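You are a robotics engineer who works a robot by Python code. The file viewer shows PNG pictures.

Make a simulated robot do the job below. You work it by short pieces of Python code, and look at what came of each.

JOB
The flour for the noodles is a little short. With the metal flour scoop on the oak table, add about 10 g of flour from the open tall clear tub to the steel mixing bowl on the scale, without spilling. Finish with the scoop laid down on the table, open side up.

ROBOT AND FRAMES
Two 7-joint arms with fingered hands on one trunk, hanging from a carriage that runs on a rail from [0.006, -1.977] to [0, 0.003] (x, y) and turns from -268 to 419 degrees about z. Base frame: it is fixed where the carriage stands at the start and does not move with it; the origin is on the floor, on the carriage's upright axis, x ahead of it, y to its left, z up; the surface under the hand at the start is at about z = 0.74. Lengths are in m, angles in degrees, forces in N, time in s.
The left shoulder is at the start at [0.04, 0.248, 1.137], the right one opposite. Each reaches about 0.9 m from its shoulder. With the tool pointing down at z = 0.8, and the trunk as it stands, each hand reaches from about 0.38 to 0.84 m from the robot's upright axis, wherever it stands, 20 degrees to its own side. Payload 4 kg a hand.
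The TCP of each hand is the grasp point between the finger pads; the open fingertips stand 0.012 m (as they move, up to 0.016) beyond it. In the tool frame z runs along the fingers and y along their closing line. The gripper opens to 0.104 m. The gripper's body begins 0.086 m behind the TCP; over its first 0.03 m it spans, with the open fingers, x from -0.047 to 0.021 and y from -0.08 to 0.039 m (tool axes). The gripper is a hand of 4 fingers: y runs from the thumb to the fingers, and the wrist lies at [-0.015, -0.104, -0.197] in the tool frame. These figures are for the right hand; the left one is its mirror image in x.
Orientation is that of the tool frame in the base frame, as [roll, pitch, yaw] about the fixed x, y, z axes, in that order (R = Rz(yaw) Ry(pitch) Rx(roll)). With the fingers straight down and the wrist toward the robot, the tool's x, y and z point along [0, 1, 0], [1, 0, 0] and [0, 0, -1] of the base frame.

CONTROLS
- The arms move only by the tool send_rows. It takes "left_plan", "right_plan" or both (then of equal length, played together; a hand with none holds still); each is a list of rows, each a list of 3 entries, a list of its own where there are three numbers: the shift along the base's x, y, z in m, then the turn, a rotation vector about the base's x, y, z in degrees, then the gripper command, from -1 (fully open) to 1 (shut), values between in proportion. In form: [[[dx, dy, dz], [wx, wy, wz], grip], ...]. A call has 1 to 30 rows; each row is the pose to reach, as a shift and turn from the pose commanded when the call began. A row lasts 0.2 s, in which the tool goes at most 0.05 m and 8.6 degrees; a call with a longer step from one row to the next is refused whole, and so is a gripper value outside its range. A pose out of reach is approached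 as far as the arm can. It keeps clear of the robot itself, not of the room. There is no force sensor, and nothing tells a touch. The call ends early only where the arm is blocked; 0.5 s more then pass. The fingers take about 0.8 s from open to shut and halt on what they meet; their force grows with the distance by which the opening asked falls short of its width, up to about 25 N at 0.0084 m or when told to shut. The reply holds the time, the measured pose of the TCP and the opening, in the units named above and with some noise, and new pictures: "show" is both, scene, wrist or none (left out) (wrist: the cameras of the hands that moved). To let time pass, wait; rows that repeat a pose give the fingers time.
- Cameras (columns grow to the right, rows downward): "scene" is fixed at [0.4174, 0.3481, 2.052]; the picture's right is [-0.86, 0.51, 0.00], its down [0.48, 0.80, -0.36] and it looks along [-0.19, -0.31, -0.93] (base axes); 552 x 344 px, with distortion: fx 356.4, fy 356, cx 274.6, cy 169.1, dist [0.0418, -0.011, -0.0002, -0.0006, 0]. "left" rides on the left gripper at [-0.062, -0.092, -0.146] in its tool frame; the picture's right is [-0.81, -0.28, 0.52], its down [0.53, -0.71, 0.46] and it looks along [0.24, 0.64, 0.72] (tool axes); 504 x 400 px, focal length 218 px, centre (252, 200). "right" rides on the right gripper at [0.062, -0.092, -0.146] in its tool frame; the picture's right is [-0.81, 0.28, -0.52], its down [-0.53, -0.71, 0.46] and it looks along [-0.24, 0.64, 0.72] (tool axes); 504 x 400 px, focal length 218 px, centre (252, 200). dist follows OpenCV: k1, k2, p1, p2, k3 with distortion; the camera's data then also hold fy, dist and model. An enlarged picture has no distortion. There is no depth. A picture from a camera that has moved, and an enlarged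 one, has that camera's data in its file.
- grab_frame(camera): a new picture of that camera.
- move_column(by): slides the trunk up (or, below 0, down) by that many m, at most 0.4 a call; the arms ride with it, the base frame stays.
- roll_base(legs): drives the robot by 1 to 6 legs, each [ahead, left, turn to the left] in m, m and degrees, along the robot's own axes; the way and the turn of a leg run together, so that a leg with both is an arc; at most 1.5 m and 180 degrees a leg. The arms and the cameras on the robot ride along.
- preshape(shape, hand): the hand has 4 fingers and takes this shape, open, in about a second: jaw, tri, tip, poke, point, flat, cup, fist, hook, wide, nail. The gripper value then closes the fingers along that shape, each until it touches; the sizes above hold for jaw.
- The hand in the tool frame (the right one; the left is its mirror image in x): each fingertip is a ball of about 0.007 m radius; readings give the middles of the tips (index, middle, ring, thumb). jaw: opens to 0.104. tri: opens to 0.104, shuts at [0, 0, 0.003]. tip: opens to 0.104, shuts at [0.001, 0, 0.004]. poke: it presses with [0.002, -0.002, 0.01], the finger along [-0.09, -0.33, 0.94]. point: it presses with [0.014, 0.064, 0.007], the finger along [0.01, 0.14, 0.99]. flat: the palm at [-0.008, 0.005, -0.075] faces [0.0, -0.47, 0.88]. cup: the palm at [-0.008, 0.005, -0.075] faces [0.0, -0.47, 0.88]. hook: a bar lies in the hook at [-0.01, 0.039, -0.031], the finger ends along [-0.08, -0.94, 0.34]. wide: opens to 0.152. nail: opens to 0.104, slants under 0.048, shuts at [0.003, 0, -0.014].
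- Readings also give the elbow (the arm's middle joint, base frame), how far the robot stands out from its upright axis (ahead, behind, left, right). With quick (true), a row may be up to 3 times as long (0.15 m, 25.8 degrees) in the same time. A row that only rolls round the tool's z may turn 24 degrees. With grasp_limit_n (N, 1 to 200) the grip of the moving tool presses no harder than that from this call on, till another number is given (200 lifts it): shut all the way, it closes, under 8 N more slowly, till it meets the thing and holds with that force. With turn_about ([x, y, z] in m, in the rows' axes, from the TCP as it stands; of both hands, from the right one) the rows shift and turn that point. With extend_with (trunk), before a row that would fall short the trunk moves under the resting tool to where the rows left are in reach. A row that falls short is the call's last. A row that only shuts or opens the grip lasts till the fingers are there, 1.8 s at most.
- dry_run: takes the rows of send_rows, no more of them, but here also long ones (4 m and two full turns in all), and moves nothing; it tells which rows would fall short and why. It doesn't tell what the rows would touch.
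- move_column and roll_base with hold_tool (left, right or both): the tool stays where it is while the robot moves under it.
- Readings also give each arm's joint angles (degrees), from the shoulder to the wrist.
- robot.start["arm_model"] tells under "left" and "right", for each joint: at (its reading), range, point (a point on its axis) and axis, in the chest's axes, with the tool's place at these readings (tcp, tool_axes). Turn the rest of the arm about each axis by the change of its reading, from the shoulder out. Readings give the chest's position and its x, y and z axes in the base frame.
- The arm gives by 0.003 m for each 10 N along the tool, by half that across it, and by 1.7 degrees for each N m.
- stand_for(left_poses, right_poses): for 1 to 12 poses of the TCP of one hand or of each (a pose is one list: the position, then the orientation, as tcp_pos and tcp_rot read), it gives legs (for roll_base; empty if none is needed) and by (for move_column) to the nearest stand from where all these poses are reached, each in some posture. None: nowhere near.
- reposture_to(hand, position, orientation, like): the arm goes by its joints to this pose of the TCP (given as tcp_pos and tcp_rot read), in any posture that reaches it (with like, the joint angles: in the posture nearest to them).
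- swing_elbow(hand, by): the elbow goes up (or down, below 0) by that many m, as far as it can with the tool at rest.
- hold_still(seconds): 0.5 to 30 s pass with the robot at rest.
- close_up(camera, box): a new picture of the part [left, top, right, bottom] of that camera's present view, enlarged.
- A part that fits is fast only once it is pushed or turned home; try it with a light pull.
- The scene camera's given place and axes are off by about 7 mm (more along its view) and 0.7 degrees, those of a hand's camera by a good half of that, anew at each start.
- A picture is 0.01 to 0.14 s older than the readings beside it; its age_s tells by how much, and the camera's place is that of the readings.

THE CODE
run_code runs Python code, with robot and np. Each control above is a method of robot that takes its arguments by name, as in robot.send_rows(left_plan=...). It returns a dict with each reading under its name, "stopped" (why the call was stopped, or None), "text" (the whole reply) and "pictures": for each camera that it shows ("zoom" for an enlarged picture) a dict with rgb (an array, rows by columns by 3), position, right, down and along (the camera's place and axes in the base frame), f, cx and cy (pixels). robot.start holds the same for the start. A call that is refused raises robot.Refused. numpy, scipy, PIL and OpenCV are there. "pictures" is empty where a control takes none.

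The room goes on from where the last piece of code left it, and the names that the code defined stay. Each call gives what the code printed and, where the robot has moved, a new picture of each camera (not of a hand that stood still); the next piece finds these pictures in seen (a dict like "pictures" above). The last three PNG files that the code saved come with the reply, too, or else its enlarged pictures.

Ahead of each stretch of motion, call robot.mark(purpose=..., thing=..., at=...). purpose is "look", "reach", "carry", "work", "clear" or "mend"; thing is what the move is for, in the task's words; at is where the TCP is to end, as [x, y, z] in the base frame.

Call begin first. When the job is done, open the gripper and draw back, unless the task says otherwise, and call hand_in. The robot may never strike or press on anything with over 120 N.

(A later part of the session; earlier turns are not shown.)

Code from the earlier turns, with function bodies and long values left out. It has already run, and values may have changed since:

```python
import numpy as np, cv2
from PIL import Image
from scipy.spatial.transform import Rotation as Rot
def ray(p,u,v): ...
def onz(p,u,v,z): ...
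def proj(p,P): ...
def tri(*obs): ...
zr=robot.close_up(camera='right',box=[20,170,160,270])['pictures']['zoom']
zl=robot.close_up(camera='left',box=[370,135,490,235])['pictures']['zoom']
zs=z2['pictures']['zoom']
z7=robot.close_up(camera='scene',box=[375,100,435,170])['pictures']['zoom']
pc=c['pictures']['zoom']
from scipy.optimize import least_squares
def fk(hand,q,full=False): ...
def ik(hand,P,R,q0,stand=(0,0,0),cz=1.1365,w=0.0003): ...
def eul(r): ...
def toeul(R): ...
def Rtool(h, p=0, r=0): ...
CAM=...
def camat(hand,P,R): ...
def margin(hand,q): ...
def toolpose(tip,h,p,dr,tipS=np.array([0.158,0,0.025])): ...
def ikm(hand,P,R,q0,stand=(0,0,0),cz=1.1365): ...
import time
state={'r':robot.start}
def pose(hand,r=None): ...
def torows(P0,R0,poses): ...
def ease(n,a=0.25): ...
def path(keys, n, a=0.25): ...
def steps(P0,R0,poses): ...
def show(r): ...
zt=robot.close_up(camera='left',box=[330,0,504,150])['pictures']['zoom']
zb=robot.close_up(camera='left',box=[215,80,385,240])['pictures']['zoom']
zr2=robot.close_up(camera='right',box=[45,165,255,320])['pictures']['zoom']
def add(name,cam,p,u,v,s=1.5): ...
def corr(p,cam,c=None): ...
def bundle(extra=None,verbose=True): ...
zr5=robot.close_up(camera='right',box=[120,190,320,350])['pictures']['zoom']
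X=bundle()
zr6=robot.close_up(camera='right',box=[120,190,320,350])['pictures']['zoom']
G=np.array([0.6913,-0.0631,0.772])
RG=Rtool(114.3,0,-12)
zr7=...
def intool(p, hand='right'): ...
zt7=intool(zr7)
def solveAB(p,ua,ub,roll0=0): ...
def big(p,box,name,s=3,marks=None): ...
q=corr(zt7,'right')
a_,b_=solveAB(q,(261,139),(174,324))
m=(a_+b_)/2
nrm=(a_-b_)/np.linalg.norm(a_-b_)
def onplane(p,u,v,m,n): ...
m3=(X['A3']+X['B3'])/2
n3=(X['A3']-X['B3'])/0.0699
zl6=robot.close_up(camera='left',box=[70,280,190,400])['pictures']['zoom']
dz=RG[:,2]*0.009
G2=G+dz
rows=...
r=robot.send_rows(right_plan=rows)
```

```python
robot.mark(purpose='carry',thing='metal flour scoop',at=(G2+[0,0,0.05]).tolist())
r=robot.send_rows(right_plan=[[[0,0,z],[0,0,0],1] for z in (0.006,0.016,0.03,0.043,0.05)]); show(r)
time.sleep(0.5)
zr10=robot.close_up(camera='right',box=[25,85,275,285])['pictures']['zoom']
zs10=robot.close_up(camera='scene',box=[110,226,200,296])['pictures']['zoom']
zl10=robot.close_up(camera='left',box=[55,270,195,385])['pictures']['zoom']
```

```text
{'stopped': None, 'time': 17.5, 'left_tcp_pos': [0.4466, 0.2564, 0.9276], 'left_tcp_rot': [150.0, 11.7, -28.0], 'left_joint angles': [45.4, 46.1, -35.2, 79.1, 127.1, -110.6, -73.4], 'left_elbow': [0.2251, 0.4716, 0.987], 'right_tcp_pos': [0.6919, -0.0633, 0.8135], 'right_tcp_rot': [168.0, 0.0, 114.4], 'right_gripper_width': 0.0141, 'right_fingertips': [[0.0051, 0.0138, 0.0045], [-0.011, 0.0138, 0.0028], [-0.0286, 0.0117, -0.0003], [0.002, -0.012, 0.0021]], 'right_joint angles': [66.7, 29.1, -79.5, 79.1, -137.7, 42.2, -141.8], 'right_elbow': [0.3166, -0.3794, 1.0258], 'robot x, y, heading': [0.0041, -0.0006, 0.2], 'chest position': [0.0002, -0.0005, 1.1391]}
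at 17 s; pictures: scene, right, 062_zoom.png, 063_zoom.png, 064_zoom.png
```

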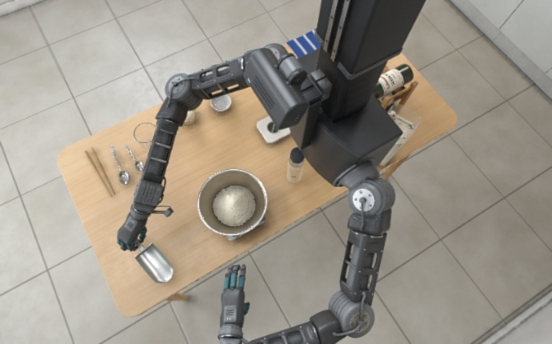

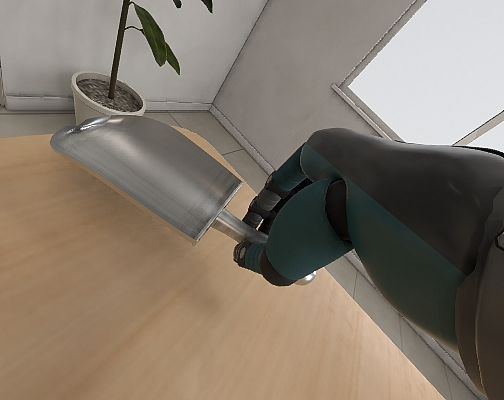

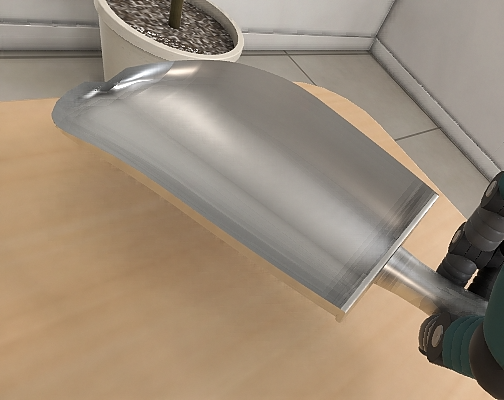

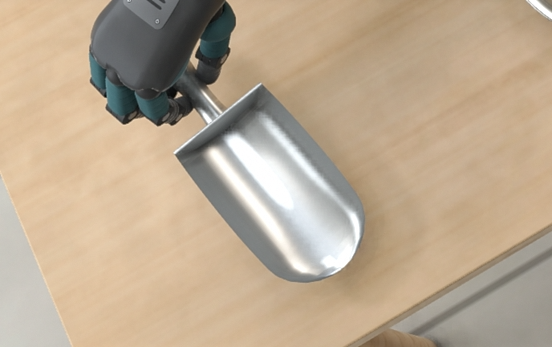

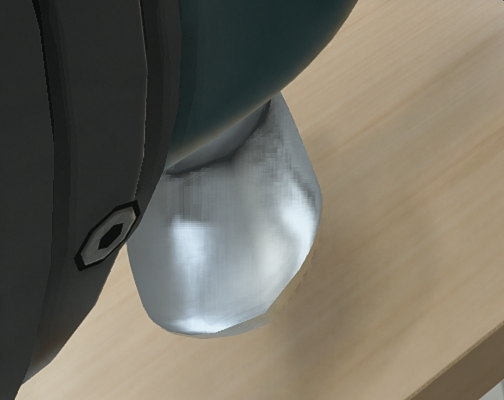

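```python
from scipy.interpolate import BSpline
def rimcurve(c,n=60):
    # c: control params for half rim (x,y,z), from back corner to tip
    ctrl=np.array([[0,0.035,0],[0.03,c[0],c[1]],[0.06,c[2],c[3]],[c[4],c[5],c[6]],[c[7],c[8],c[9]],[c[10],c[11],c[12]],[c[10],0,c[13]]])
    k=2; t=np.r_[[0]*k,np.linspace(0,1,len(ctrl)-k+1),[1]*k]
    h=BSpline(t,ctrl,k)(np.linspace(0,1,n))
    return np.vstack([h,(h*[1,-1,1])[::-1][1:]])
c0=np.array([0.035,0,0.035,0.0,0.09,0.034,0.005,0.115,0.026,0.016,0.127,0.01,0.024,0.026])
def segdist(pts,C):
    a=C[:-1];b=C[1:];ab=b-a
    t=np.clip(((pts[:,None]-a)*ab).sum(2)/((ab*ab).sum(1)+1e-12),0,1); D=pts[:,None]-(a+t[...,None]*ab)
    d=np.linalg.norm(D,axis=2); i=d.argmin(1); k=np.arange(len(pts))
    return d[k,i]*np.sign(ab[i,0]*D[k,i,1]-ab[i,1]*D[k,i,0])
def sp(x): return x[:3],Rtool(*x[3:6])
views=[
 (0,corr(zs,'scene'),[(178,181),(263,111)],[(200,213),(230,252),(255,282),(275,298),(295,304),(315,304),(335,298),(350,285),(361,265),(365,245),(361,225),(345,198),(318,167),(290,138)]),
 (0,corr(zr2,'right'),[(374,160),(302,298)],[(300,113),(250,82),(205,62),(160,53),(120,56),(75,72),(50,97),(27,110),(16,140),(20,168),(40,185),(100,210),(200,255)]),
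 (0,corr(zl,'left'),[(231,133),(354,203)],[(180,173),(130,218),(100,252),(88,280),(90,305),(110,333),(140,348),(175,349),(205,337),(250,300),(300,253)]),
 (0,corr(zr,'right'),[(315,168),(268,269)],[(250,149),(180,128),(130,120),(95,128),(65,152),(46,178),(45,205),(60,224),(100,234),(180,253)]),
 (1,corr(zr10,'right'),[(438,196),(345,312)],[(380,148),(320,104),(270,74),(225,61),(175,61),(130,68),(81,82),(60,98),(52,115),(60,129),(120,163),(200,216),(280,270)]),
 (1,corr(zs10,'scene'),[(175,153),(261,84)],[(200,190),(235,235),(262,265),(285,280),(310,281),(335,272),(355,252),(365,225),(361,202),(340,170),(300,124)]),
 (1,corr(zl10,'left'),[],[(127,245),(135,285),(148,315),(170,332),(210,335),(250,322),(280,292),(310,245),(321,205),(305,150),(285,105)]),
]
def fitf(x):
    c=x[:14]; poses=[np.r_[x[14:18],0,x[18]],x[19:25]]; C=rimcurve(c); res=[(c-c0)/0.01]
    for k,p,ab,pts in views:
        o,R=sp(poses[k]); uv=proj(p,C@R.T+o)
        if ab: res.append((uv[[0,-1]]-np.array(ab)).ravel()/2)
        res.append(segdist(np.array(pts,float),uv)/2.5)
    return np.concatenate(res)
x0=np.r_[c0,0.7044,-0.0056,0.7787,105,-12.2, 0.683,-0.03,0.825,105,5,-10]
s=least_squares(fitf,x0,x_scale=np.r_[[0.01]*17,5,5,[0.01]*3,5,5,5],loss='soft_l1')
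print(s.x[:14],s.x[14:19],s.x[19:],np.sqrt(np.mean(s.fun**2)))
RIM=rimcurve(s.x[:14]); print(RIM[:60:6],RIM[59])
def overlay(p,curves,col=(0,255,0)):
    a=p['rgb'].astype(np.uint8).copy()
    for C in curves:
        uv=proj(p,C); cv2.polylines(a,[np.round(uv*8).astype(np.int32)],False,col,1,cv2.LINE_AA,3)
    return a
ims=[]
for k,p,ab,pts in views:
    o,R=sp([np.r_[s.x[14:18],0,s.x[18]],s.x[19:25]][k]); a=overlay(p,[RIM@R.T+o]); b=np.zeros((400,552,3),np.uint8); b[:a.shape[0],:a.shape[1]]=a; ims.append(b)
Image.fromarray(np.vstack([np.hstack(ims[:2]),np.hstack(ims[2:4])])).save('a.png'); Image.fromarray(np.vstack([np.hstack(ims[4:6]),np.hstack([ims[6],ims[6]*0])])).save('b.png')
```

```text
[0.0367 0.0002 0.0381 0.0005 0.0913 0.0375 0.0048 0.115  0.0346 0.0165
 0.1305 0.0127 0.0203 0.028 ] [  0.7046  -0.0055   0.7796 104.5655 -10.2891] [  0.6804  -0.0284   0.8251 103.1088   2.9865  -8.0246] 0.6281556224667022
[[0.     0.035  0.    ]
 [0.0266 0.0364 0.0002]
 [0.0455 0.0374 0.0003]
 [0.0609 0.0379 0.001 ]
 [0.0767 0.0378 0.0028]
 [0.0915 0.0372 0.006 ]
 [0.1044 0.0359 0.0112]
 [0.1152 0.0314 0.016 ]
 [0.1238 0.0222 0.0187]
 [0.1291 0.0105 0.0225]] [0.1305 0.     0.028 ]
at 17 s; pictures: a.png, b.png
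```

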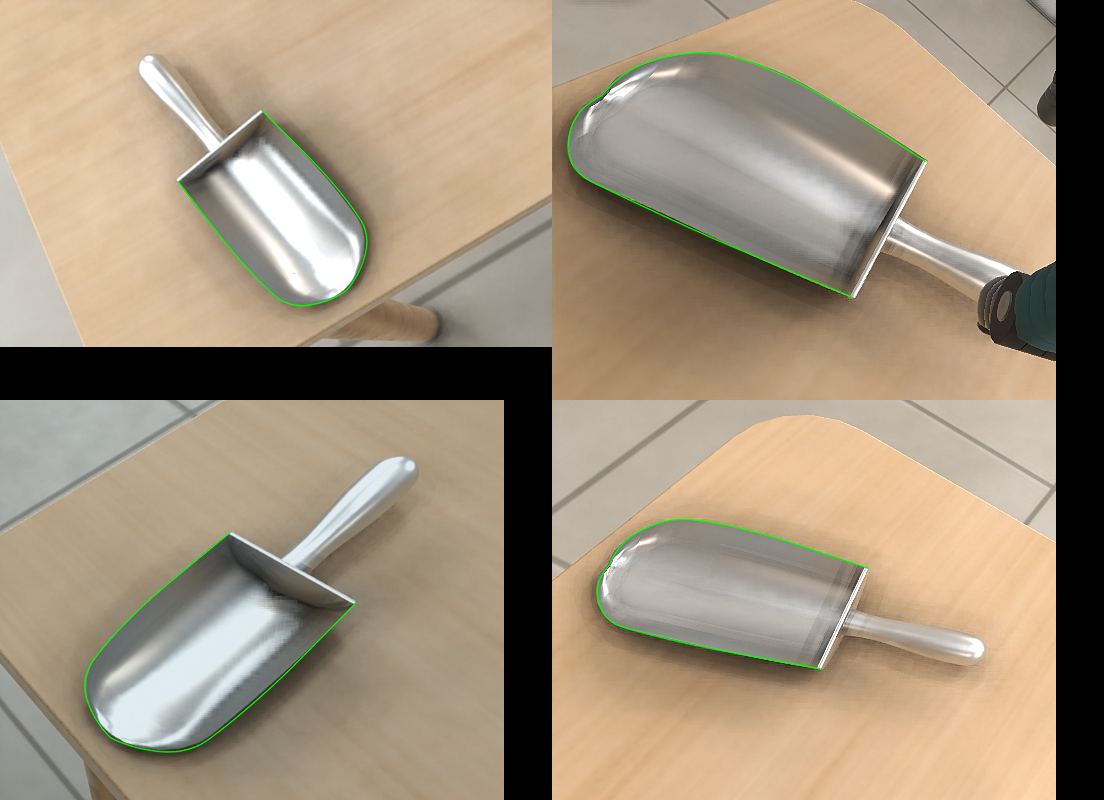

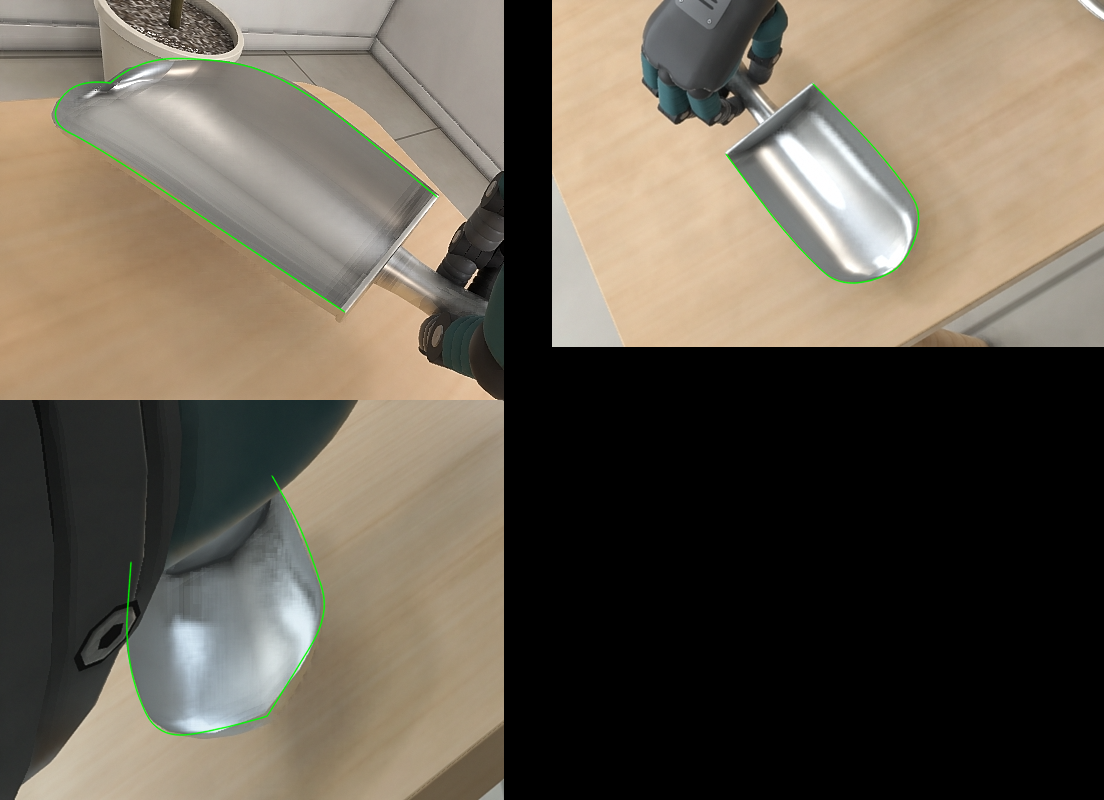

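```python
P,R=pose('right'); o,Rs=sp(s.x[19:25])
TS=R.T@(o-P); RS=R.T@Rs; TIP=RIM[59].copy()
print(TS,toeul(RS),'tip in tool',TS+RS@TIP)
def tool_for(tip,h,p,roll=0,pt=None):
    Rs=Rtool(h,p,roll); R=Rs@RS.T; o=np.array(tip)-Rs@(TIP if pt is None else np.array(pt))
    return o-R@TS,R
def scoop_now(r=None):
    P,R=pose('right',r); return P+R@TS,R@RS
cz_=corr(zt,'left'); print([onz(cz_,*uv,0.745) for uv in [(326,368),(440,350),(452,342)]])
print(tri((cz_,447,22),(corr(z7,'scene'),354,92)),tri((cz_,440,85),(corr(z7,'scene'),325,122)))
TC=np.array([-0.266,0.073]); hT=198; uT=np.array([np.cos(np.radians(hT)),np.sin(np.radians(hT))])
q0=[100,5,-105,100,-115,90,-105]
best=[]
for cz in (1.36,1.46):
  for y0 in (-0.3,-0.42,-0.55):
    for hd in (95,115,135):
      q=q0; out=[]
      for (a,z,p) in ((0.03,1.05,0),(0.03,0.98,35),(0.0,0.93,55),(0.01,0.99,68)):
        P,R=tool_for(np.r_[TC+a*uT,z],hT,p); q,e,er,pts=ikm('right',P,R,q,stand=(0,y0,hd),cz=cz); out.append(round(margin('right',q)) if e<0.002 else -1)
      print(cz,y0,hd,out,q.round())
```

```text
[ 0.0365  0.0063 -0.0106] [ 3.7902 -5.2566 10.4388] tip in tool [0.1621 0.0276 0.0293]
[array([-0.1934,  0.0547,  0.745 ]), array([-0.2168,  0.1333,  0.745 ]), array([-0.234,  0.135,  0.745])]
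(array([-0.3249,  0.1046,  1.0001]), [0.0002, 0.0002]) (array([-0.3238,  0.1005,  0.9538]), [0.0017, 0.0017])
1.36 -0.3 95 [24, 12, 1, -1] [  85.  -22.  -98.   82. -143.  114. -136.]
1.36 -0.3 115 [13, 24, 11, 1] [ 108.  -22. -120.   78. -101.  111. -116.]
1.36 -0.3 135 [-1, 19, 15, 11] [ 120.   -9. -133.   96.  -83.  104. -101.]
1.36 -0.42 95 [31, 15, 1, -1] [  76.  -22.  -91.   65. -163.  107. -153.]
1.36 -0.42 115 [23, 29, 19, 8] [ 102.  -15. -122.   68. -113.  105. -129.]
1.36 -0.42 135 [12, 21, 16, 11] [ 114.    5. -134.   91.  -99.  104. -113.]
1.36 -0.55 95 [32, 8, -1, -1] [  79.  -22.  -91.   47. -162.   86. -159.]
1.36 -0.55 115 [35, 36, 24, 10] [  90.  -13. -113.   43. -133.   95. -149.]
1.36 -0.55 135 [27, 31, 21, 14] [ 105.   17. -128.   77. -118.  101. -130.]
1.46 -0.3 95 [12, 11, 1, -1] [  65.  -22. -100.   76. -163.  114. -140.]
1.46 -0.3 115 [6, 23, 12, 1] [  88.  -22. -121.   70. -118.  113. -115.]
1.46 -0.3 135 [1, 19, 14, 9] [ 102.   -9. -134.   89.  -94.  106.  -97.]
1.46 -0.42 95 [20, 13, -1, -1] [  69.  -22.  -99.   60. -163.   99. -146.]
1.46 -0.42 115 [11, 29, 20, 8] [  85.  -15. -119.   59. -129.  105. -129.]
1.46 -0.42 135 [2, 25, 16, 11] [  99.    5. -133.   84. -109.  104. -109.]
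1.46 -0.55 95 [27, 1, -1, -1] [  72.  -22.  -97.   43. -163.   79. -153.]
1.46 -0.55 115 [25, 30, 19, 3] [  76.  -20. -113.   25. -142.   87. -149.]
1.46 -0.55 135 [14, 25, 26, 17] [  91.   15. -125.   69. -127.   98. -127.]
at 17 s; pictures: none, as the robot has not moved
```

```python
HANDPOLY=np.array([(-50,158),(40,172),(100,158),(170,138),(205,142),(250,182),(250,200),(228,206),(250,260),(275,285),(292,310),(285,332),(250,315),(170,248),(130,295),(95,330),(55,450),(-50,450)],np.float32)
def free(uv): return min(min(-cv2.pointPolygonTest(HANDPOLY,(float(u),float(v)),True),u,504-u,v,400-v) for u,v in uv)
def rel(P,st): 
    return Rot.from_euler('z',-st[2],degrees=True).apply(np.atleast_2d(P)-[st[0],st[1],0])
ST_T=(0,-0.5,125); ST_B=(0,-0.15,0); CZ=1.36
targets=np.vstack([rel([[-0.26,0.08,1.0],[-0.26,0.08,0.93],[-0.2,0.1,1.08]],ST_T),rel([[0.35,0.08,0.775],[0.35,-0.01,0.88],[0.40,-0.08,0.95]],ST_B)])
print(targets)
cands=[]
for C in ([0.42,0.52,1.22],[0.35,0.55,1.2],[0.45,0.5,1.18]):
  for h in range(-20,50,10):
    for p in (-30,-15,0,15):
      for rr in (-40,-25,-10,5):
        R=Rtool(h,p,rr); P=np.array(C)-R@CAM['left']['pos']; fr=free(proj(camat('left',P,R),targets))
        if fr>25: cands.append((fr,C,h,p,rr))
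cands.sort(key=lambda t:-t[0]); print(len(cands))
for fr,C,h,p,rr in cands[:14]:
    R=Rtool(h,p,rr); P=np.array(C)-R@CAM['left']['pos']; q,e,er,pts=ikm('left',P,R,state['r']['left_joint angles'],cz=CZ)
    print(round(fr),C,h,p,rr,P.round(3),round(margin('left',q)),round(e,4),proj(camat('left',P,R),targets).round().tolist())
for st,hh in ((ST_B,110),(ST_B,125)):
    q=q0;out=[]
    for p in (0,20,40,55):
        P,R=tool_for([0.35,-0.01,0.92-p*0.0007],hh,p); q,e,er,pts=ikm('right',P,R,q,stand=st,cz=CZ); out.append(round(margin('right',q)) if e<0.002 else -1)
    print(st,hh,out)
```

```text
[[ 0.6242 -0.1197  1.    ]
 [ 0.6242 -0.1197  0.93  ]
 [ 0.6062 -0.1803  1.08  ]
 [ 0.35    0.23    0.775 ]
 [ 0.35    0.14    0.88  ]
 [ 0.4     0.07    0.95  ]]
37
57 [0.42, 0.52, 1.22] 20 0 -10 [0.518 0.432 1.092] 36 0.0 [[260.0, 95.0], [272.0, 114.0], [252.0, 57.0], [428.0, 206.0], [405.0, 138.0], [359.0, 102.0]]
55 [0.35, 0.55, 1.2] 30 15 -25 [0.453 0.442 1.094] 35 0.0 [[295.0, 141.0], [300.0, 161.0], [299.0, 110.0], [408.0, 292.0], [402.0, 218.0], [371.0, 173.0]]
53 [0.42, 0.52, 1.22] 30 15 -10 [0.501 0.433 1.081] 36 0.0 [[282.0, 93.0], [287.0, 116.0], [286.0, 53.0], [401.0, 249.0], [402.0, 179.0], [372.0, 132.0]]
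52 [0.35, 0.55, 1.2] 40 15 -25 [0.471 0.462 1.094] 38 0.0 [[335.0, 128.0], [339.0, 150.0], [343.0, 94.0], [447.0, 300.0], [452.0, 220.0], [420.0, 167.0]]
52 [0.35, 0.55, 1.2] 20 -15 -10 [0.477 0.473 1.093] 37 0.0 [[252.0, 86.0], [268.0, 101.0], [237.0, 52.0], [431.0, 155.0], [392.0, 92.0], [340.0, 68.0]]
52 [0.45, 0.5, 1.18] 20 15 -10 [0.515 0.4   1.041] 31 0.0 [[247.0, 93.0], [256.0, 117.0], [247.0, 53.0], [393.0, 239.0], [383.0, 167.0], [347.0, 122.0]]
51 [0.35, 0.55, 1.2] 20 0 -10 [0.448 0.462 1.072] 37 0.0 [[238.0, 97.0], [251.0, 115.0], [230.0, 61.0], [381.0, 199.0], [359.0, 136.0], [320.0, 104.0]]
50 [0.42, 0.52, 1.22] 10 -15 -10 [0.532 0.422 1.113] 41 0.0 [[248.0, 112.0], [264.0, 126.0], [230.0, 82.0], [452.0, 164.0], [402.0, 105.0], [344.0, 87.0]]
50 [0.35, 0.55, 1.2] 10 -30 -10 [0.486 0.456 1.12 ] 36 0.0 [[247.0, 112.0], [266.0, 121.0], [225.0, 88.0], [449.0, 119.0], [384.0, 73.0], [325.0, 70.0]]
50 [0.35, 0.55, 1.2] 30 15 -10 [0.431 0.463 1.061] 38 0.0 [[261.0, 87.0], [267.0, 109.0], [264.0, 50.0], [362.0, 229.0], [362.0, 164.0], [336.0, 121.0]]
42 [0.42, 0.52, 1.22] 30 15 -25 [0.523 0.412 1.114] 38 0.0 [[315.0, 146.0], [320.0, 167.0], [320.0, 112.0], [462.0, 323.0], [453.0, 238.0], [412.0, 185.0]]
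42 [0.45, 0.5, 1.18] 20 15 -25 [0.533 0.376 1.074] 33 0.0 [[282.0, 146.0], [289.0, 168.0], [284.0, 113.0], [448.0, 310.0], [428.0, 223.0], [383.0, 174.0]]
41 [0.42, 0.52, 1.22] 20 15 -10 [0.485 0.42  1.081] 28 0.0 [[244.0, 107.0], [252.0, 129.0], [243.0, 70.0], [372.0, 243.0], [363.0, 179.0], [331.0, 138.0]]
38 [0.35, 0.55, 1.2] 20 0 -25 [0.458 0.435 1.107] 34 0.0 [[273.0, 149.0], [285.0, 165.0], [268.0, 120.0], [429.0, 259.0], [398.0, 189.0], [354.0, 157.0]]
(0, -0.15, 0) 110 [1, 13, 22, 9]
(0, -0.15, 0) 125 [17, 11, 19, 14]
at 17 s; pictures: none, as the robot has not moved
```

```python
RL2=Rtool(22,8,-8); PL2=np.array([0.42,0.50,1.28])-RL2@CAM['left']['pos']
print(PL2,proj(camat('left',PL2,RL2),targets).round().tolist(),free(proj(camat('left',PL2,RL2),targets)))
Ph,Rh=tool_for([-0.125,0.125,1.09],198,8)
Rb=Rot.from_euler('z',-ST_T[2],degrees=True).as_matrix()
PR2=rel(Ph,ST_T)[0]+[0.004,0,0]; RR2=Rb@Rh; print(Ph,PR2,toeul(RR2))
robot.mark(purpose='carry',thing='metal flour scoop',at=Ph.tolist())
r=robot.move_column(by=0.225); show(r)
PL0,RL0=pose('left'); PR0,RR0=pose('right')
n=12
pl=path([(PL0,RL0,-1),(PL2,RL2,-1)],n); pr=path([(PR0,RR0,1),(PR2,RR2,1)],n)
print(steps(PL0,RL0,pl),steps(PR0,RR0,pr))
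d=robot.dry_run(left_plan=torows(PL0,RL0,pl),right_plan=torows(PR0,RR0,pr)); print(d['text'][:100])
if d['text'].startswith('every row'):
    r=robot.send_rows(left_plan=torows(PL0,RL0,pl),right_plan=torows(PR0,RR0,pr)); show(r)
print(robot.stand_for(right_poses=[list(tool_for([-0.27,0.08,0.93],198,55)[0])+list(toeul(tool_for([-0.27,0.08,0.93],198,55)[1]))])['text'])
```

```text
[0.5017 0.4128 1.1409] [[261.0, 112.0], [270.0, 132.0], [258.0, 75.0], [400.0, 243.0], [388.0, 181.0], [353.0, 141.0]] 51.11672054091907
[0.0295 0.1766 1.1272] [ 0.5413 -0.4122  1.1272] [176.8032   3.3897  83.782 ]
{'stopped': None, 'time': 20.7, 'left_tcp_pos': [0.4465, 0.2545, 1.1526], 'left_tcp_rot': [150.0, 11.7, -28.0], 'left_joint angles': [45.7, 46.3, -35.5, 79.3, 127.4, -110.4, -73.2], 'left_elbow': [0.2292, 0.4695, 1.2126], 'right_tcp_pos': [0.6917, -0.0626, 1.0372], 'right_tcp_rot': [168.0, 0.0, 114.4], 'right_gripper_width': 0.0147, 'right_fingertips': [[0.0043, 0.0125, 0.0027], [-0.0114, 0.0138, 0.0025], [-0.0278, 0.0131, -0.0001], [0.0, -0.0131, 0.0019]], 'right_joint angles': [66.5, 29.0, -79.0, 79.0, -137.6, 42.4, -142.2], 'right_elbow': [0.3167, -0.3774, 1.249], 'robot x, y, heading': [0.0041, -0.0006, 0.2], 'chest position': [0.0005, 0.0002, 1.3623]}
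(np.float64(0.0176), np.float64(5.32)) (np.float64(0.0409), np.float64(3.37))
every row is in reach
left fingertips at the last pose, as now bent (base frame): [[0.519, 0.358, 1.
{'stopped': None, 'time': 23.6, 'left_tcp_pos': [0.5026, 0.4143, 1.1426], 'left_tcp_rot': [171.9, 8.1, 21.8], 'left_joint angles': [37.2, 68.8, -28.2, 83.7, 115.1, -83.8, -60.0], 'left_elbow': [0.1395, 0.5451, 1.2743], 'right_tcp_pos': [0.5425, -0.4133, 1.1302], 'right_tcp_rot': [176.6, 3.3, 83.8], 'right_gripper_width': 0.0147, 'right_fingertips': [[0.0043, 0.0125, 0.0027], [-0.0114, 0.0138, 0.0025], [-0.0278, 0.0131, -0.0001], [-0.0014, -0.0129, 0.0018]], 'right_joint angles': [65.6, 81.7, -70.6, 114.4, -125.9, 58.8, -133.3], 'right_elbow': [0.1132, -0.5659, 1.3402], 'robot x, y, heading': [0.0041, -0.0006, 0.2], 'chest position': [-0.0011, -0.0004, 1.3629]}
legs: []
by: 0.0
at 24 s; pictures: scene, right, left
```

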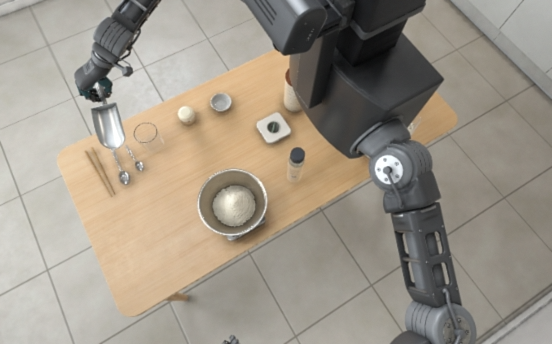

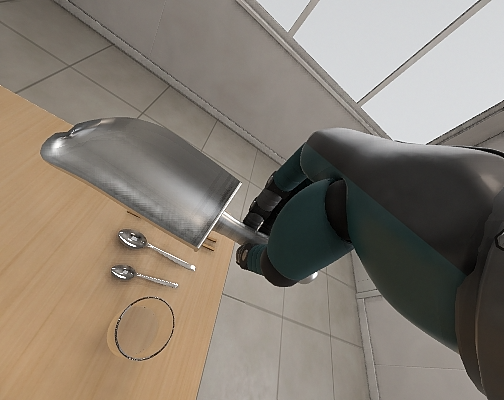

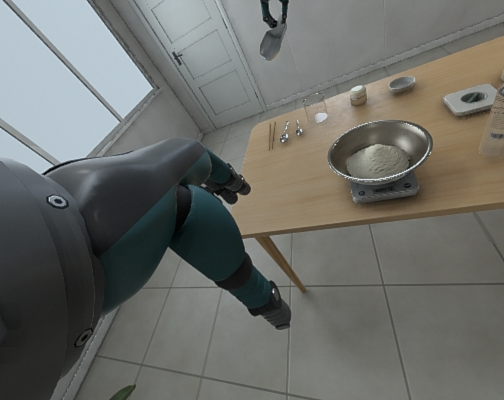

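```python
zr11=robot.close_up(camera='right',box=[25,85,275,285])['pictures']['zoom']
zb2=robot.close_up(camera='left',box=[318,110,444,210])['pictures']['zoom']
zs11=robot.close_up(camera='scene',box=[65,80,175,160])['pictures']['zoom']
```

```text
at 24 s; pictures: 071_zoom.png, 072_zoom.png, 073_zoom.png
```

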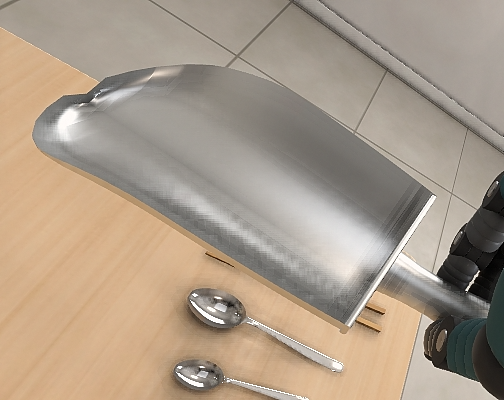

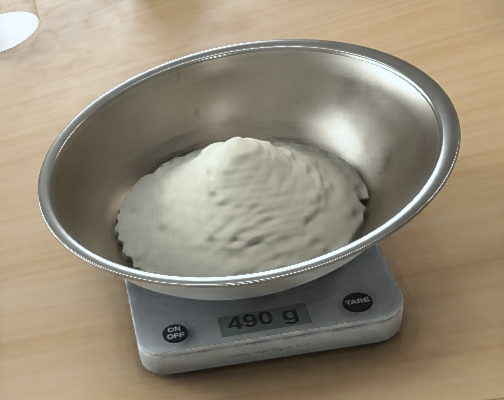

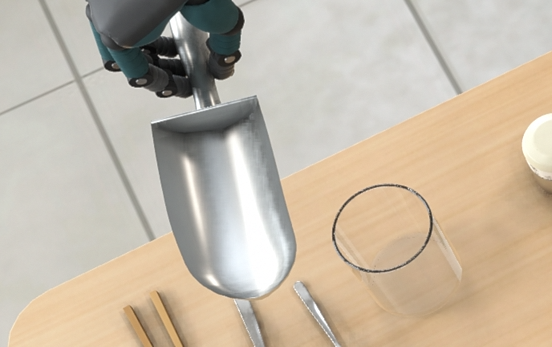

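```python
def fit_scoop(p,ab,pts,x0=None,more=()):
    q=corr(intool(p),'right')
    x0=np.r_[TS,Rot.from_matrix(RS).as_rotvec()] if x0 is None else x0
    P,R=pose('right')
    def f(x):
        C=RIM@Rot.from_rotvec(x[3:]).as_matrix().T+x[:3]; uv=proj(q,C); res=[(x[:3]-x0[:3])/0.005,(x[3:]-x0[3:])/0.2]
        if ab: res.append((uv[[0,-1]]-np.array(ab)).ravel()/2)
        res.append(segdist(np.array(pts,float),uv)/2)
        for pp,ab2,pts2 in more:
            uv=proj(pp,C@R.T+P)
            if ab2: res.append((uv[[0,-1]]-np.array(ab2)).ravel()/5)
            res.append(segdist(np.array(pts2,float),uv)/5)
        return np.concatenate(res)
    s=least_squares(f,x0,x_scale=np.r_[[0.01]*3,[0.1]*3],loss='soft_l1')
    T=s.x[:3];Rr=Rot.from_rotvec(s.x[3:]).as_matrix()
    print('fit',T,toeul(Rr).round(1),'tip',T+Rr@TIP,'rms',np.sqrt(np.mean(s.fun**2)).round(2)); return T,Rr
fit_scoop(zr10,views[4][2],views[4][3])
pts11=[(380,149),(320,109),(270,80),(220,66),(170,66),(110,76),(88,93),(62,96),(42,113),(33,135),(42,152),(100,183),(200,243),(280,289)]
TS1,RS1=fit_scoop(zr11,[(435,196),(347,326)],pts11)
ms=[(corr(zs11,'scene'),[(151,123),(256,95)],[(160,180),(172,235),(190,272),(215,293),(250,299),(275,287),(295,258),(292,225),(275,165)])]
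TS1,RS1=fit_scoop(zr11,[(435,196),(347,326)],pts11,more=ms)
TS,RS=TS1,RS1
# bowl rim (outer edge)
def circ(x,n=120):
    t=np.linspace(0,2*np.pi,n); return np.c_[x[0]+x[3]*np.cos(t),x[1]+x[3]*np.sin(t),np.full(n,x[2])]
bv=[(corr(zb2,'left'),[(38,192),(55,140),(100,97),(180,58),(300,39),(390,53),(445,92),(461,138),(440,192),(380,240),(300,273),(190,286),(100,267),(55,232)]),
    (corr(pc,'scene'),[(146,163),(386,163),(266,47),(266,279),(181,80),(351,81),(181,246),(351,245)])]
sb=least_squares(lambda x:np.concatenate([segdist(np.array(pts,float),proj(p,circ(x))) for p,pts in bv]),[0.35,0,0.87,0.117]); BOWL=sb.x; print('bowl',BOWL,np.abs(sb.fun).max())
print('peak',tri((corr(zb2,'left'),240,140),(corr(pc,'scene'),275,148),(corr(zb,'left'),148,299)))
```

```text
fit [ 0.0351  0.0047 -0.0116] [ 4.2 -5.6 10.3] tip [0.1605 0.0255 0.029 ] rms 0.4
fit [ 0.0345  0.0018 -0.0123] [ 1.1 -5.7  6.9] tip [0.1607 0.0165 0.0285] rms 0.66
fit [ 0.0346  0.0014 -0.0128] [ 1.3 -5.9  7. ] tip [0.1607 0.0161 0.0284] rms 1.24
bowl [ 0.3454 -0.0182  0.8439  0.1211] 3.001928937424616
peak (array([ 0.3328, -0.023 ,  0.8453]), [0.0038, 0.0007, 0.0031])
at 24 s; pictures: none, as the robot has not moved
```

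```python
for P in ([-0.7,-1.0,1.0],[-0.6,0.1,1.0],[-0.3,-1.4,1.0]):
    print(robot.stand_for(right_poses=[P+[180,0,250]],left_poses=[[P[0],P[1]-0.4,1.0,180,0,250]])['text'])
```

```text
legs: None
by: None
legs: None
by: None
legs: None
by: None
at 24 s; pictures: scene
```

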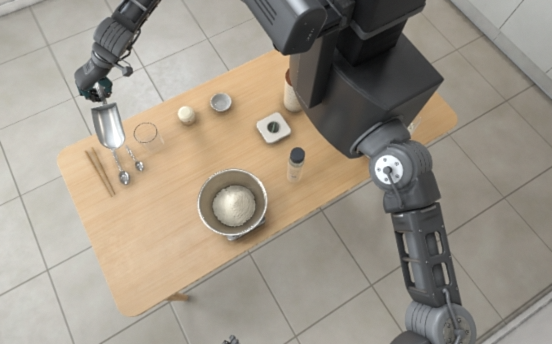

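```python
robot.mark(purpose='carry',thing='metal flour scoop',at=Ph.tolist())
r=robot.roll_base(legs=[[0,-0.5,0],[0,0,125]]); show(r)
```

```text
{'stopped': None, 'time': 31.7, 'left_tcp_pos': [-0.6236, -0.3048, 1.1412], 'left_tcp_rot': [172.0, 8.2, 145.8], 'left_joint angles': [37.3, 68.8, -28.2, 83.7, 115.1, -83.8, -60.0], 'left_elbow': [-0.5291, -0.6754, 1.2744], 'right_tcp_pos': [0.0395, 0.193, 1.1282], 'right_tcp_rot': [176.5, 3.4, -152.1], 'right_gripper_width': 0.0084, 'right_fingertips': [[0.0038, 0.0148, 0.0044], [-0.0113, 0.0084, 0.0026], [-0.0253, 0.0045, -0.0017], [0.0001, -0.008, 0.0012]], 'right_joint angles': [65.6, 81.7, -70.6, 114.4, -125.9, 58.9, -133.3], 'right_elbow': [0.4059, -0.0781, 1.341], 'robot x, y, heading': [0.003, -0.4888, 123.7], 'chest position': [0.0017, -0.4869, 1.3619]}
at 32 s; pictures: scene, right, left
```

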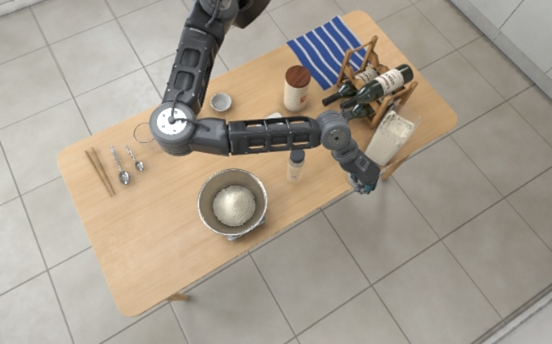

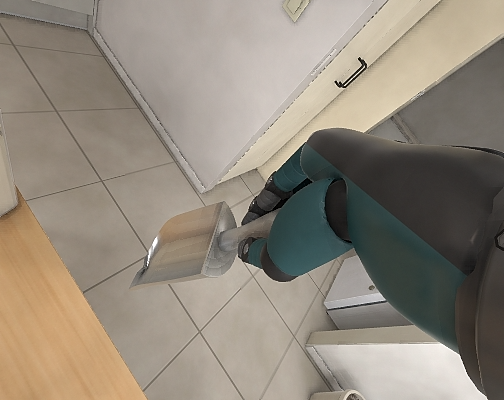

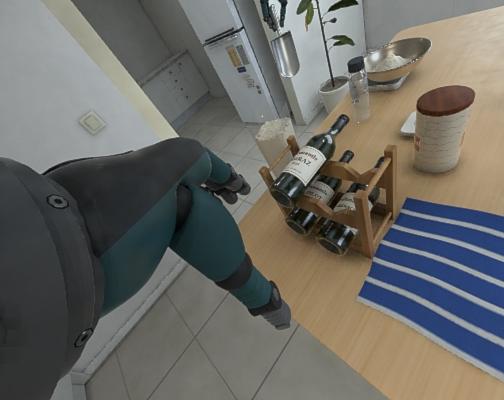

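```python
R3=seen['right'];L3=seen['left'];S3=seen['scene']
zr12=robot.close_up(camera='right',box=[120,170,300,313])['pictures']['zoom']
zl12=robot.close_up(camera='left',box=[230,0,330,85])['pictures']['zoom']
zs12=robot.close_up(camera='scene',box=[325,100,430,205])['pictures']['zoom']
```

```text
at 32 s; pictures: 080_zoom.png, 081_zoom.png, 082_zoom.png
```

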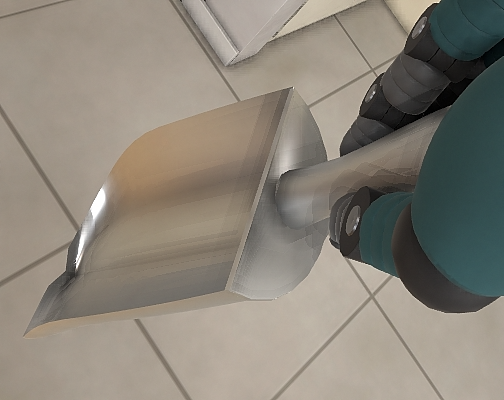

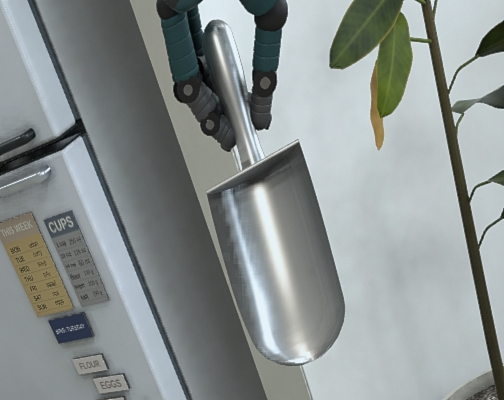

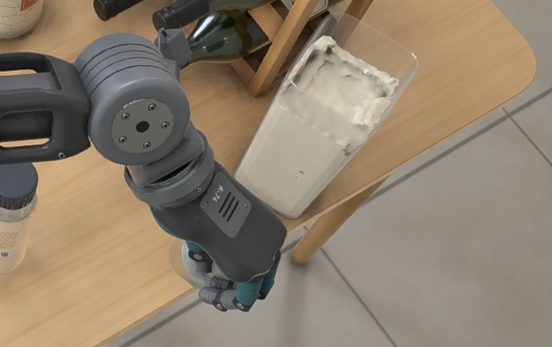

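```python
R0_=Rot.from_euler('y',-70,degrees=True).as_matrix()
x0=np.r_[0.017,0.0,0.018,Rot.from_matrix(R0_).as_rotvec()]
pts12=[(230,104),(170,121),(135,140),(112,175),(90,215),(70,248),(65,272),(50,287),(35,312),(130,304),(45,320)]
ml=[(corr(zl12,'left'),[(207,193),(299,140)],[(218,240),(238,300),(258,345),(280,363),(300,364),(325,352),(343,325),(342,285),(325,220)])]
TS,RS=fit_scoop(zr12,[(293,88),(227,290)],pts12,x0=x0)
TS,RS=fit_scoop(zr12,[(293,88),(227,290)],pts12,x0=np.r_[TS,Rot.from_matrix(RS).as_rotvec()],more=ml)
o,Rs=scoop_now(); print(o,Rot.from_matrix(Rs).as_euler('ZYX',degrees=True),'tip',o+Rs@TIP)
print('pinch in scoop frame',RS.T@(np.array([0.002,0.003,0.003])-TS))
Image.fromarray(np.hstack([overlay(corr(zr12,'right'),[RIM@Rs.T+o]),overlay(corr(zl12,'left'),[RIM@Rs.T+o])])).save('a.png')
Sc=corr(S3,'scene')
for n,(u,v,z) in dict(c1=(128,318,.744),c2=(58,152,.744),c3=(459,122,.744),c4=(362,10,.744),edge=(300,222,.744),sm=(221,102,.78),ball=(186,115,.78),glass=(146,132,.85),spoon=(124,178,.75),sp2=(139,166,.75),chop=(112,195,.75),can=(297,76,.92),neck1=(324,102,.8),neck2=(347,113,.93)).items(): print(n,onz(Sc,u,v,z))
```

```text
fit [ 0.0268 -0.001   0.0176] [  7.1 -64.2 -12.1] tip [ 0.0571 -0.011   0.1472] rms 1.08
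fit [ 0.0269 -0.0009  0.018 ] [  8.5 -64.1 -13.4] tip [ 0.0572 -0.0124  0.1475] rms 1.17
[0.0166 0.1811 1.1086] [-145.002    68.0657 -178.5244] tip [-0.0016  0.1675  0.9771]
pinch in scoop frame [-0.0245  0.0004  0.0162]
c1 [0.8302 0.1272 0.744 ]
c2 [ 0.8242 -0.5755  0.744 ]
c3 [-0.6284  0.1393  0.744 ]
c4 [-0.6407 -0.5527  0.744 ]
edge [0.1637 0.1535 0.744 ]
sm [ 0.1767 -0.431   0.78  ]
ball [ 0.3265 -0.4493  0.78  ]
glass [ 0.4905 -0.4157  0.85  ]
spoon [ 0.6489 -0.3404  0.75  ]
sp2 [ 0.5805 -0.357   0.75  ]
chop [ 0.7132 -0.2998  0.75  ]
can [-0.0975 -0.2981  0.92  ]
neck1 [-0.1782 -0.2043  0.8   ]
neck2 [-0.1618 -0.0661  0.93  ]
at 32 s; pictures: a.png
```

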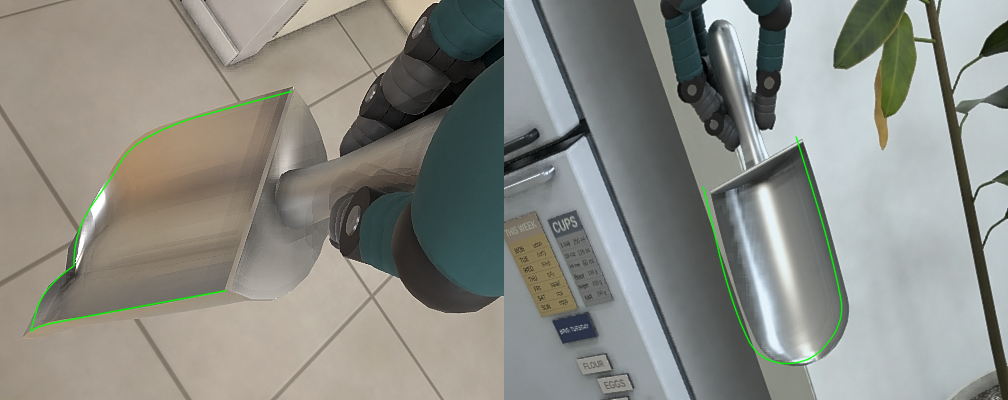

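```python
def dry(**kw):
    d=robot.dry_run(**kw); t=d['text']; ok=t.startswith('every row'); print(t[:60] if ok else t); return ok
P0,R0=pose('right'); ZT=0.744
tipT=TS+RS@TIP
def by_tip(tip,R): return np.array(tip)-R@tipT,R,1
Rz=lambda a:Rot.from_euler('z',a,degrees=True).as_matrix()
tip0=P0+R0@tipT
TD=np.array([0.585,0.025,ZT])
keys=[(P0,R0,1),by_tip([0.13,0.095,0.99],Rz(-25)@R0),by_tip([0.35,0.04,0.98],Rz(-62)@R0),by_tip([0.54,0.025,0.92],Rz(-95)@R0),by_tip(TD+[0,0,0.035],Rz(-102)@R0)]
pr=path(keys,28,0.3); print(steps(P0,R0,pr)); rows=torows(P0,R0,pr)
q=state['r']['right_joint angles']; st=state['r']['robot x, y, heading']
for P,R,g in pr[3::4]:
    q,e,er,pts=ikm('right',P,R,q,stand=st,cz=1.362); print(P.round(3),q.round(),round(margin('right',q)),pts[3].round(2))
dry(right_plan=rows)
```

```text
(np.float64(0.0381), np.float64(5.98))
[0.083 0.16  1.135] [  65.   89.  -71.  123. -129.   62. -123.] 21 [ 0.44 -0.11  1.36]
[0.184 0.098 1.141] [  64.  109.  -74.  138. -131.   66. -106.] 6 [ 0.49 -0.2   1.4 ]
[0.313 0.041 1.137] [  71.  130.  -85.  143. -132.   67.  -99.] 1 [ 0.51 -0.31  1.42]
[0.446 0.003 1.123] [  63.  143.  -90.  138. -134.   61.  -87.] 4 [ 0.49 -0.38  1.47]
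[ 0.562 -0.018  1.07 ] [  37.  137.  -92.  122. -131.   48.  -59.] 10 [ 0.46 -0.29  1.53]
[ 0.597 -0.02   0.978] [  30.  121.  -98.  110. -139.   43.  -42.] 25 [ 0.47 -0.22  1.48]
[ 0.601 -0.021  0.93 ] [  25.  113.  -99.  103. -141.   42.  -34.] 23 [ 0.47 -0.18  1.45]
right hand would fall short: row 11, 12, 13 (row 11: joint 4 at its end (1 is at the shoulder); short by 0.011 m and 2.0 degrees; another posture of the arm reaches the last pose; with extend_with the robot looks for a place from which the rows are in reach)
right fingertips at the last pose, as now bent (base frame): [[0.614, -0.013, 0.927], [0.611, -0.03, 0.929], [0.611, -0.045, 0.934], [0.593, -0.023, 0.929]]
at 32 s; pictures: scene
```

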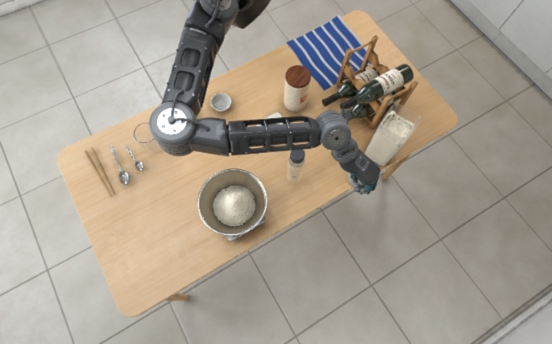

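```python
for hd in (55,65,75):
    st=(0.003,-0.489,hd); q=[65,70,-70,110,-126,59,-133]; out=[]
    for P,R in [([0.585,-0.09,0.93],Rtool(135,3)),([0.64,-0.14,0.86],Rtool(135,-22)),([0.66,-0.17,0.78],Rtool(135,-28)),([0.66,-0.17,0.80],Rtool(140,0)),([0.63,-0.2,0.745],Rtool(140,0))]:
        q,e,er,pts=ikm('right',P,R,q,stand=st,cz=1.362); out.append((round(margin('right',q)),round(e,3)))
    print(hd,out,q.round())
```

```text
55 [(25, np.float64(0.0)), (42, np.float64(0.0)), (20, np.float64(0.0)), (26, np.float64(0.0)), (12, np.float64(0.0))] [  45.   39.  -86.   56. -152.   23. -116.]
65 [(21, np.float64(0.0)), (35, np.float64(0.0)), (34, np.float64(0.0)), (15, np.float64(0.0)), (5, np.float64(0.0))] [  17.   46.  -44.   67. -159.   29. -129.]
75 [(18, np.float64(0.0)), (26, np.float64(0.0)), (36, np.float64(0.0)), (11, np.float64(0.0)), (4, np.float64(0.0))] [  -9.   40.   -7.   75. -160.   32. -144.]
at 32 s; pictures: none, as the robot has not moved
```

```python
for cz in (1.30,1.22):
  for hd in (60,68):
    st=(0.003,-0.489,hd); q=[65,70,-70,110,-126,59,-133]; out=[]
    for P,R in [([0.60,-0.10,0.93],Rtool(138,3)),([0.66,-0.17,0.78],Rtool(138,-28)),([0.66,-0.17,0.80],Rtool(143,0)),([0.66,-0.17,0.745],Rtool(143,0)),([0.63,-0.2,0.745],Rtool(143,0,10))]:
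        q,e,er,pts=ikm('right',P,R,q,stand=st,cz=cz); out.append((round(margin('right',q)),round(e,3)))
    print(cz,hd,out,q.round())
```

```text
1.3 60 [(27, np.float64(0.0)), (1, np.float64(0.002)), (24, np.float64(0.0)), (23, np.float64(0.0)), (38, np.float64(0.0))] [  55.   52.  -93.   70. -126.   32. -132.]
1.3 68 [(25, np.float64(0.0)), (30, np.float64(0.0)), (20, np.float64(0.0)), (17, np.float64(0.0)), (32, np.float64(0.0))] [  42.   63.  -81.   77. -132.   33. -127.]
1.22 60 [(32, np.float64(0.0)), (12, np.float64(0.0)), (30, np.float64(0.0)), (27, np.float64(0.0)), (40, np.float64(0.0))] [  62.   60.  -93.   83. -124.   41. -132.]
1.22 68 [(31, np.float64(0.0)), (14, np.float64(0.0)), (28, np.float64(0.0)), (23, np.float64(0.0)), (35, np.float64(0.0))] [  40.   71.  -70.   90. -129.   42. -131.]
at 32 s; pictures: none, as the robot has not moved
```

```python
robot.mark(purpose='mend',thing='metal flour scoop',at=[0.61,-0.18,1.128])
r=robot.roll_base(legs=[[0,0,-60]]); show(r)
zr13=robot.close_up(camera='right',box=[120,170,300,313])['pictures']['zoom']
```

```text
{'stopped': None, 'time': 34.8, 'left_tcp_pos': [-0.1667, 0.1416, 1.142], 'left_tcp_rot': [172.0, 8.1, 87.1], 'left_joint angles': [37.3, 68.7, -28.2, 83.7, 115.1, -83.9, -59.9], 'left_elbow': [-0.4359, -0.1334, 1.2758], 'right_tcp_pos': [0.6011, -0.167, 1.1297], 'right_tcp_rot': [176.6, 3.5, 149.2], 'right_gripper_width': 0.0085, 'right_fingertips': [[0.0053, 0.0139, 0.0041], [-0.0113, 0.0048, 0.0021], [-0.0253, 0.0045, -0.0017], [0.0004, -0.0099, 0.0014]], 'right_joint angles': [65.6, 81.7, -70.6, 114.4, -125.9, 58.8, -133.2], 'right_elbow': [0.5619, -0.6201, 1.3377], 'robot x, y, heading': [0.0007, -0.4865, 65.6], 'chest position': [0.0016, -0.4868, 1.3619]}
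at 35 s; pictures: scene, right, left, 086_zoom.png
```

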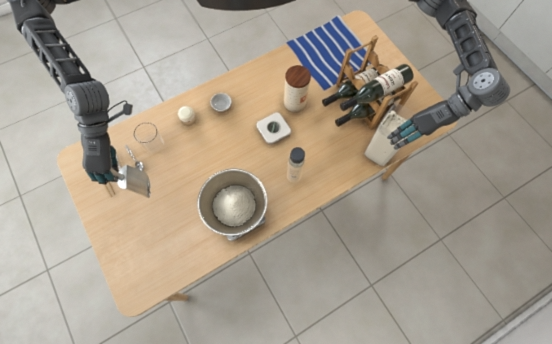

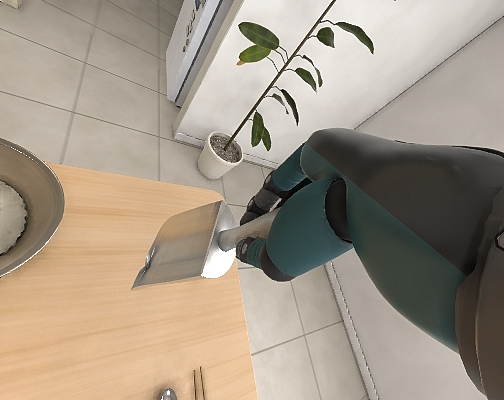

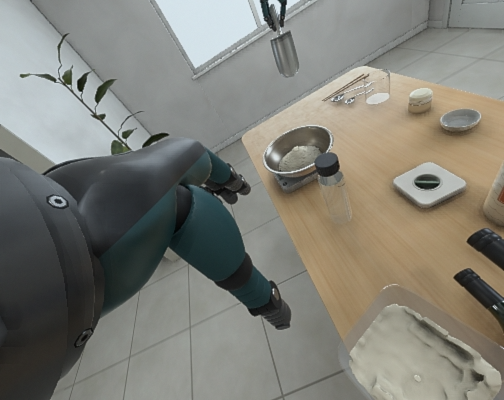

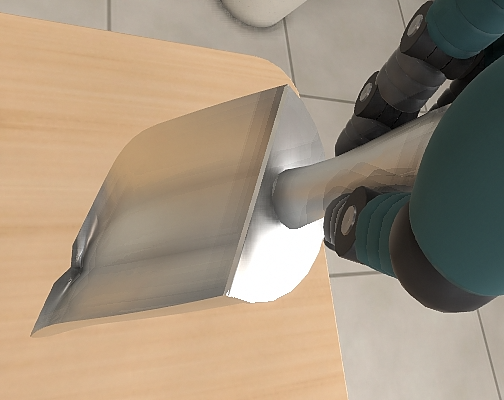

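```python
L4=seen['left'];S4=seen['scene'];R4=seen['right']
zt4=robot.close_up(camera='left',box=[330,265,504,400])['pictures']['zoom']
zb4=robot.close_up(camera='left',box=[250,110,480,230])['pictures']['zoom']
zs13=robot.close_up(camera='scene',box=[345,85,445,185])['pictures']['zoom']
P0,R0=pose('right'); hS=140; u=np.array([np.cos(np.radians(hS)),np.sin(np.radians(hS)),0]); TD=np.array([0.555,-0.06,ZT]); Q=np.array([0.002,0.003,0.003])
def by_pinch(back,up,p):
    R=Rtool(hS-7,p,-2); return TD-u*back+[0,0,up]-R@Q,R,1
keys=[(P0,R0,1),by_pinch(0.04,0.22,2),by_pinch(0.05,0.156,-3)]
pr=path(keys,9,0.3)
arc=[(0.062,0.146,-8),(0.079,0.137,-13),(0.096,0.126,-18),(0.112,0.113,-23),(0.127,0.098,-27),(0.140,0.082,-30),(0.150,0.066,-32),(0.157,0.052,-33),(0.162,0.042,-34),(0.164,0.036,-34)]
pr+=[by_pinch(*a) for a in arc]
print(steps(P0,R0,pr),pr[-1][0]); rows=torows(P0,R0,pr)
if dry(right_plan=rows):
    robot.mark(purpose='mend',thing='metal flour scoop',at=pr[-1][0].tolist())
    r=robot.send_rows(right_plan=rows); show(r)
    zs14=robot.close_up(camera='scene',box=[80,160,200,260])['pictures']['zoom']
    zl14=robot.close_up(camera='left',box=[255,60,380,160])['pictures']['zoom']
```

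```text
(np.float64(0.038), np.float64(5.0)) [ 0.6806 -0.1699  0.7813]
every row is in reach
right fingertips at the last pose, as 
{'stopped': None, 'time': 39.0, 'left_tcp_pos': [-0.1662, 0.1417, 1.142], 'left_tcp_rot': [172.0, 8.1, 87.1], 'left_joint angles': [37.3, 68.8, -28.2, 83.7, 115.1, -83.8, -60.0], 'left_elbow': [-0.4359, -0.1334, 1.2758], 'right_tcp_pos': [0.6814, -0.1704, 0.7812], 'right_tcp_rot': [178.1, -34.4, 132.8], 'right_gripper_width': 0.0088, 'right_fingertips': [[0.0057, 0.0128, 0.0029], [-0.011, 0.0101, 0.0025], [-0.0278, 0.0063, -0.0011], [0.0003, -0.0107, 0.0034]], 'right_joint angles': [52.0, 48.6, -115.2, 42.4, -125.2, -23.0, -89.0], 'right_elbow': [0.5203, -0.4885, 1.2053], 'robot x, y, heading': [0.0007, -0.4865, 65.6], 'chest position': [0.0017, -0.4869, 1.362]}
at 39 s; pictures: scene, right, 090_zoom.png, 093_zoom.png, 094_zoom.png
```

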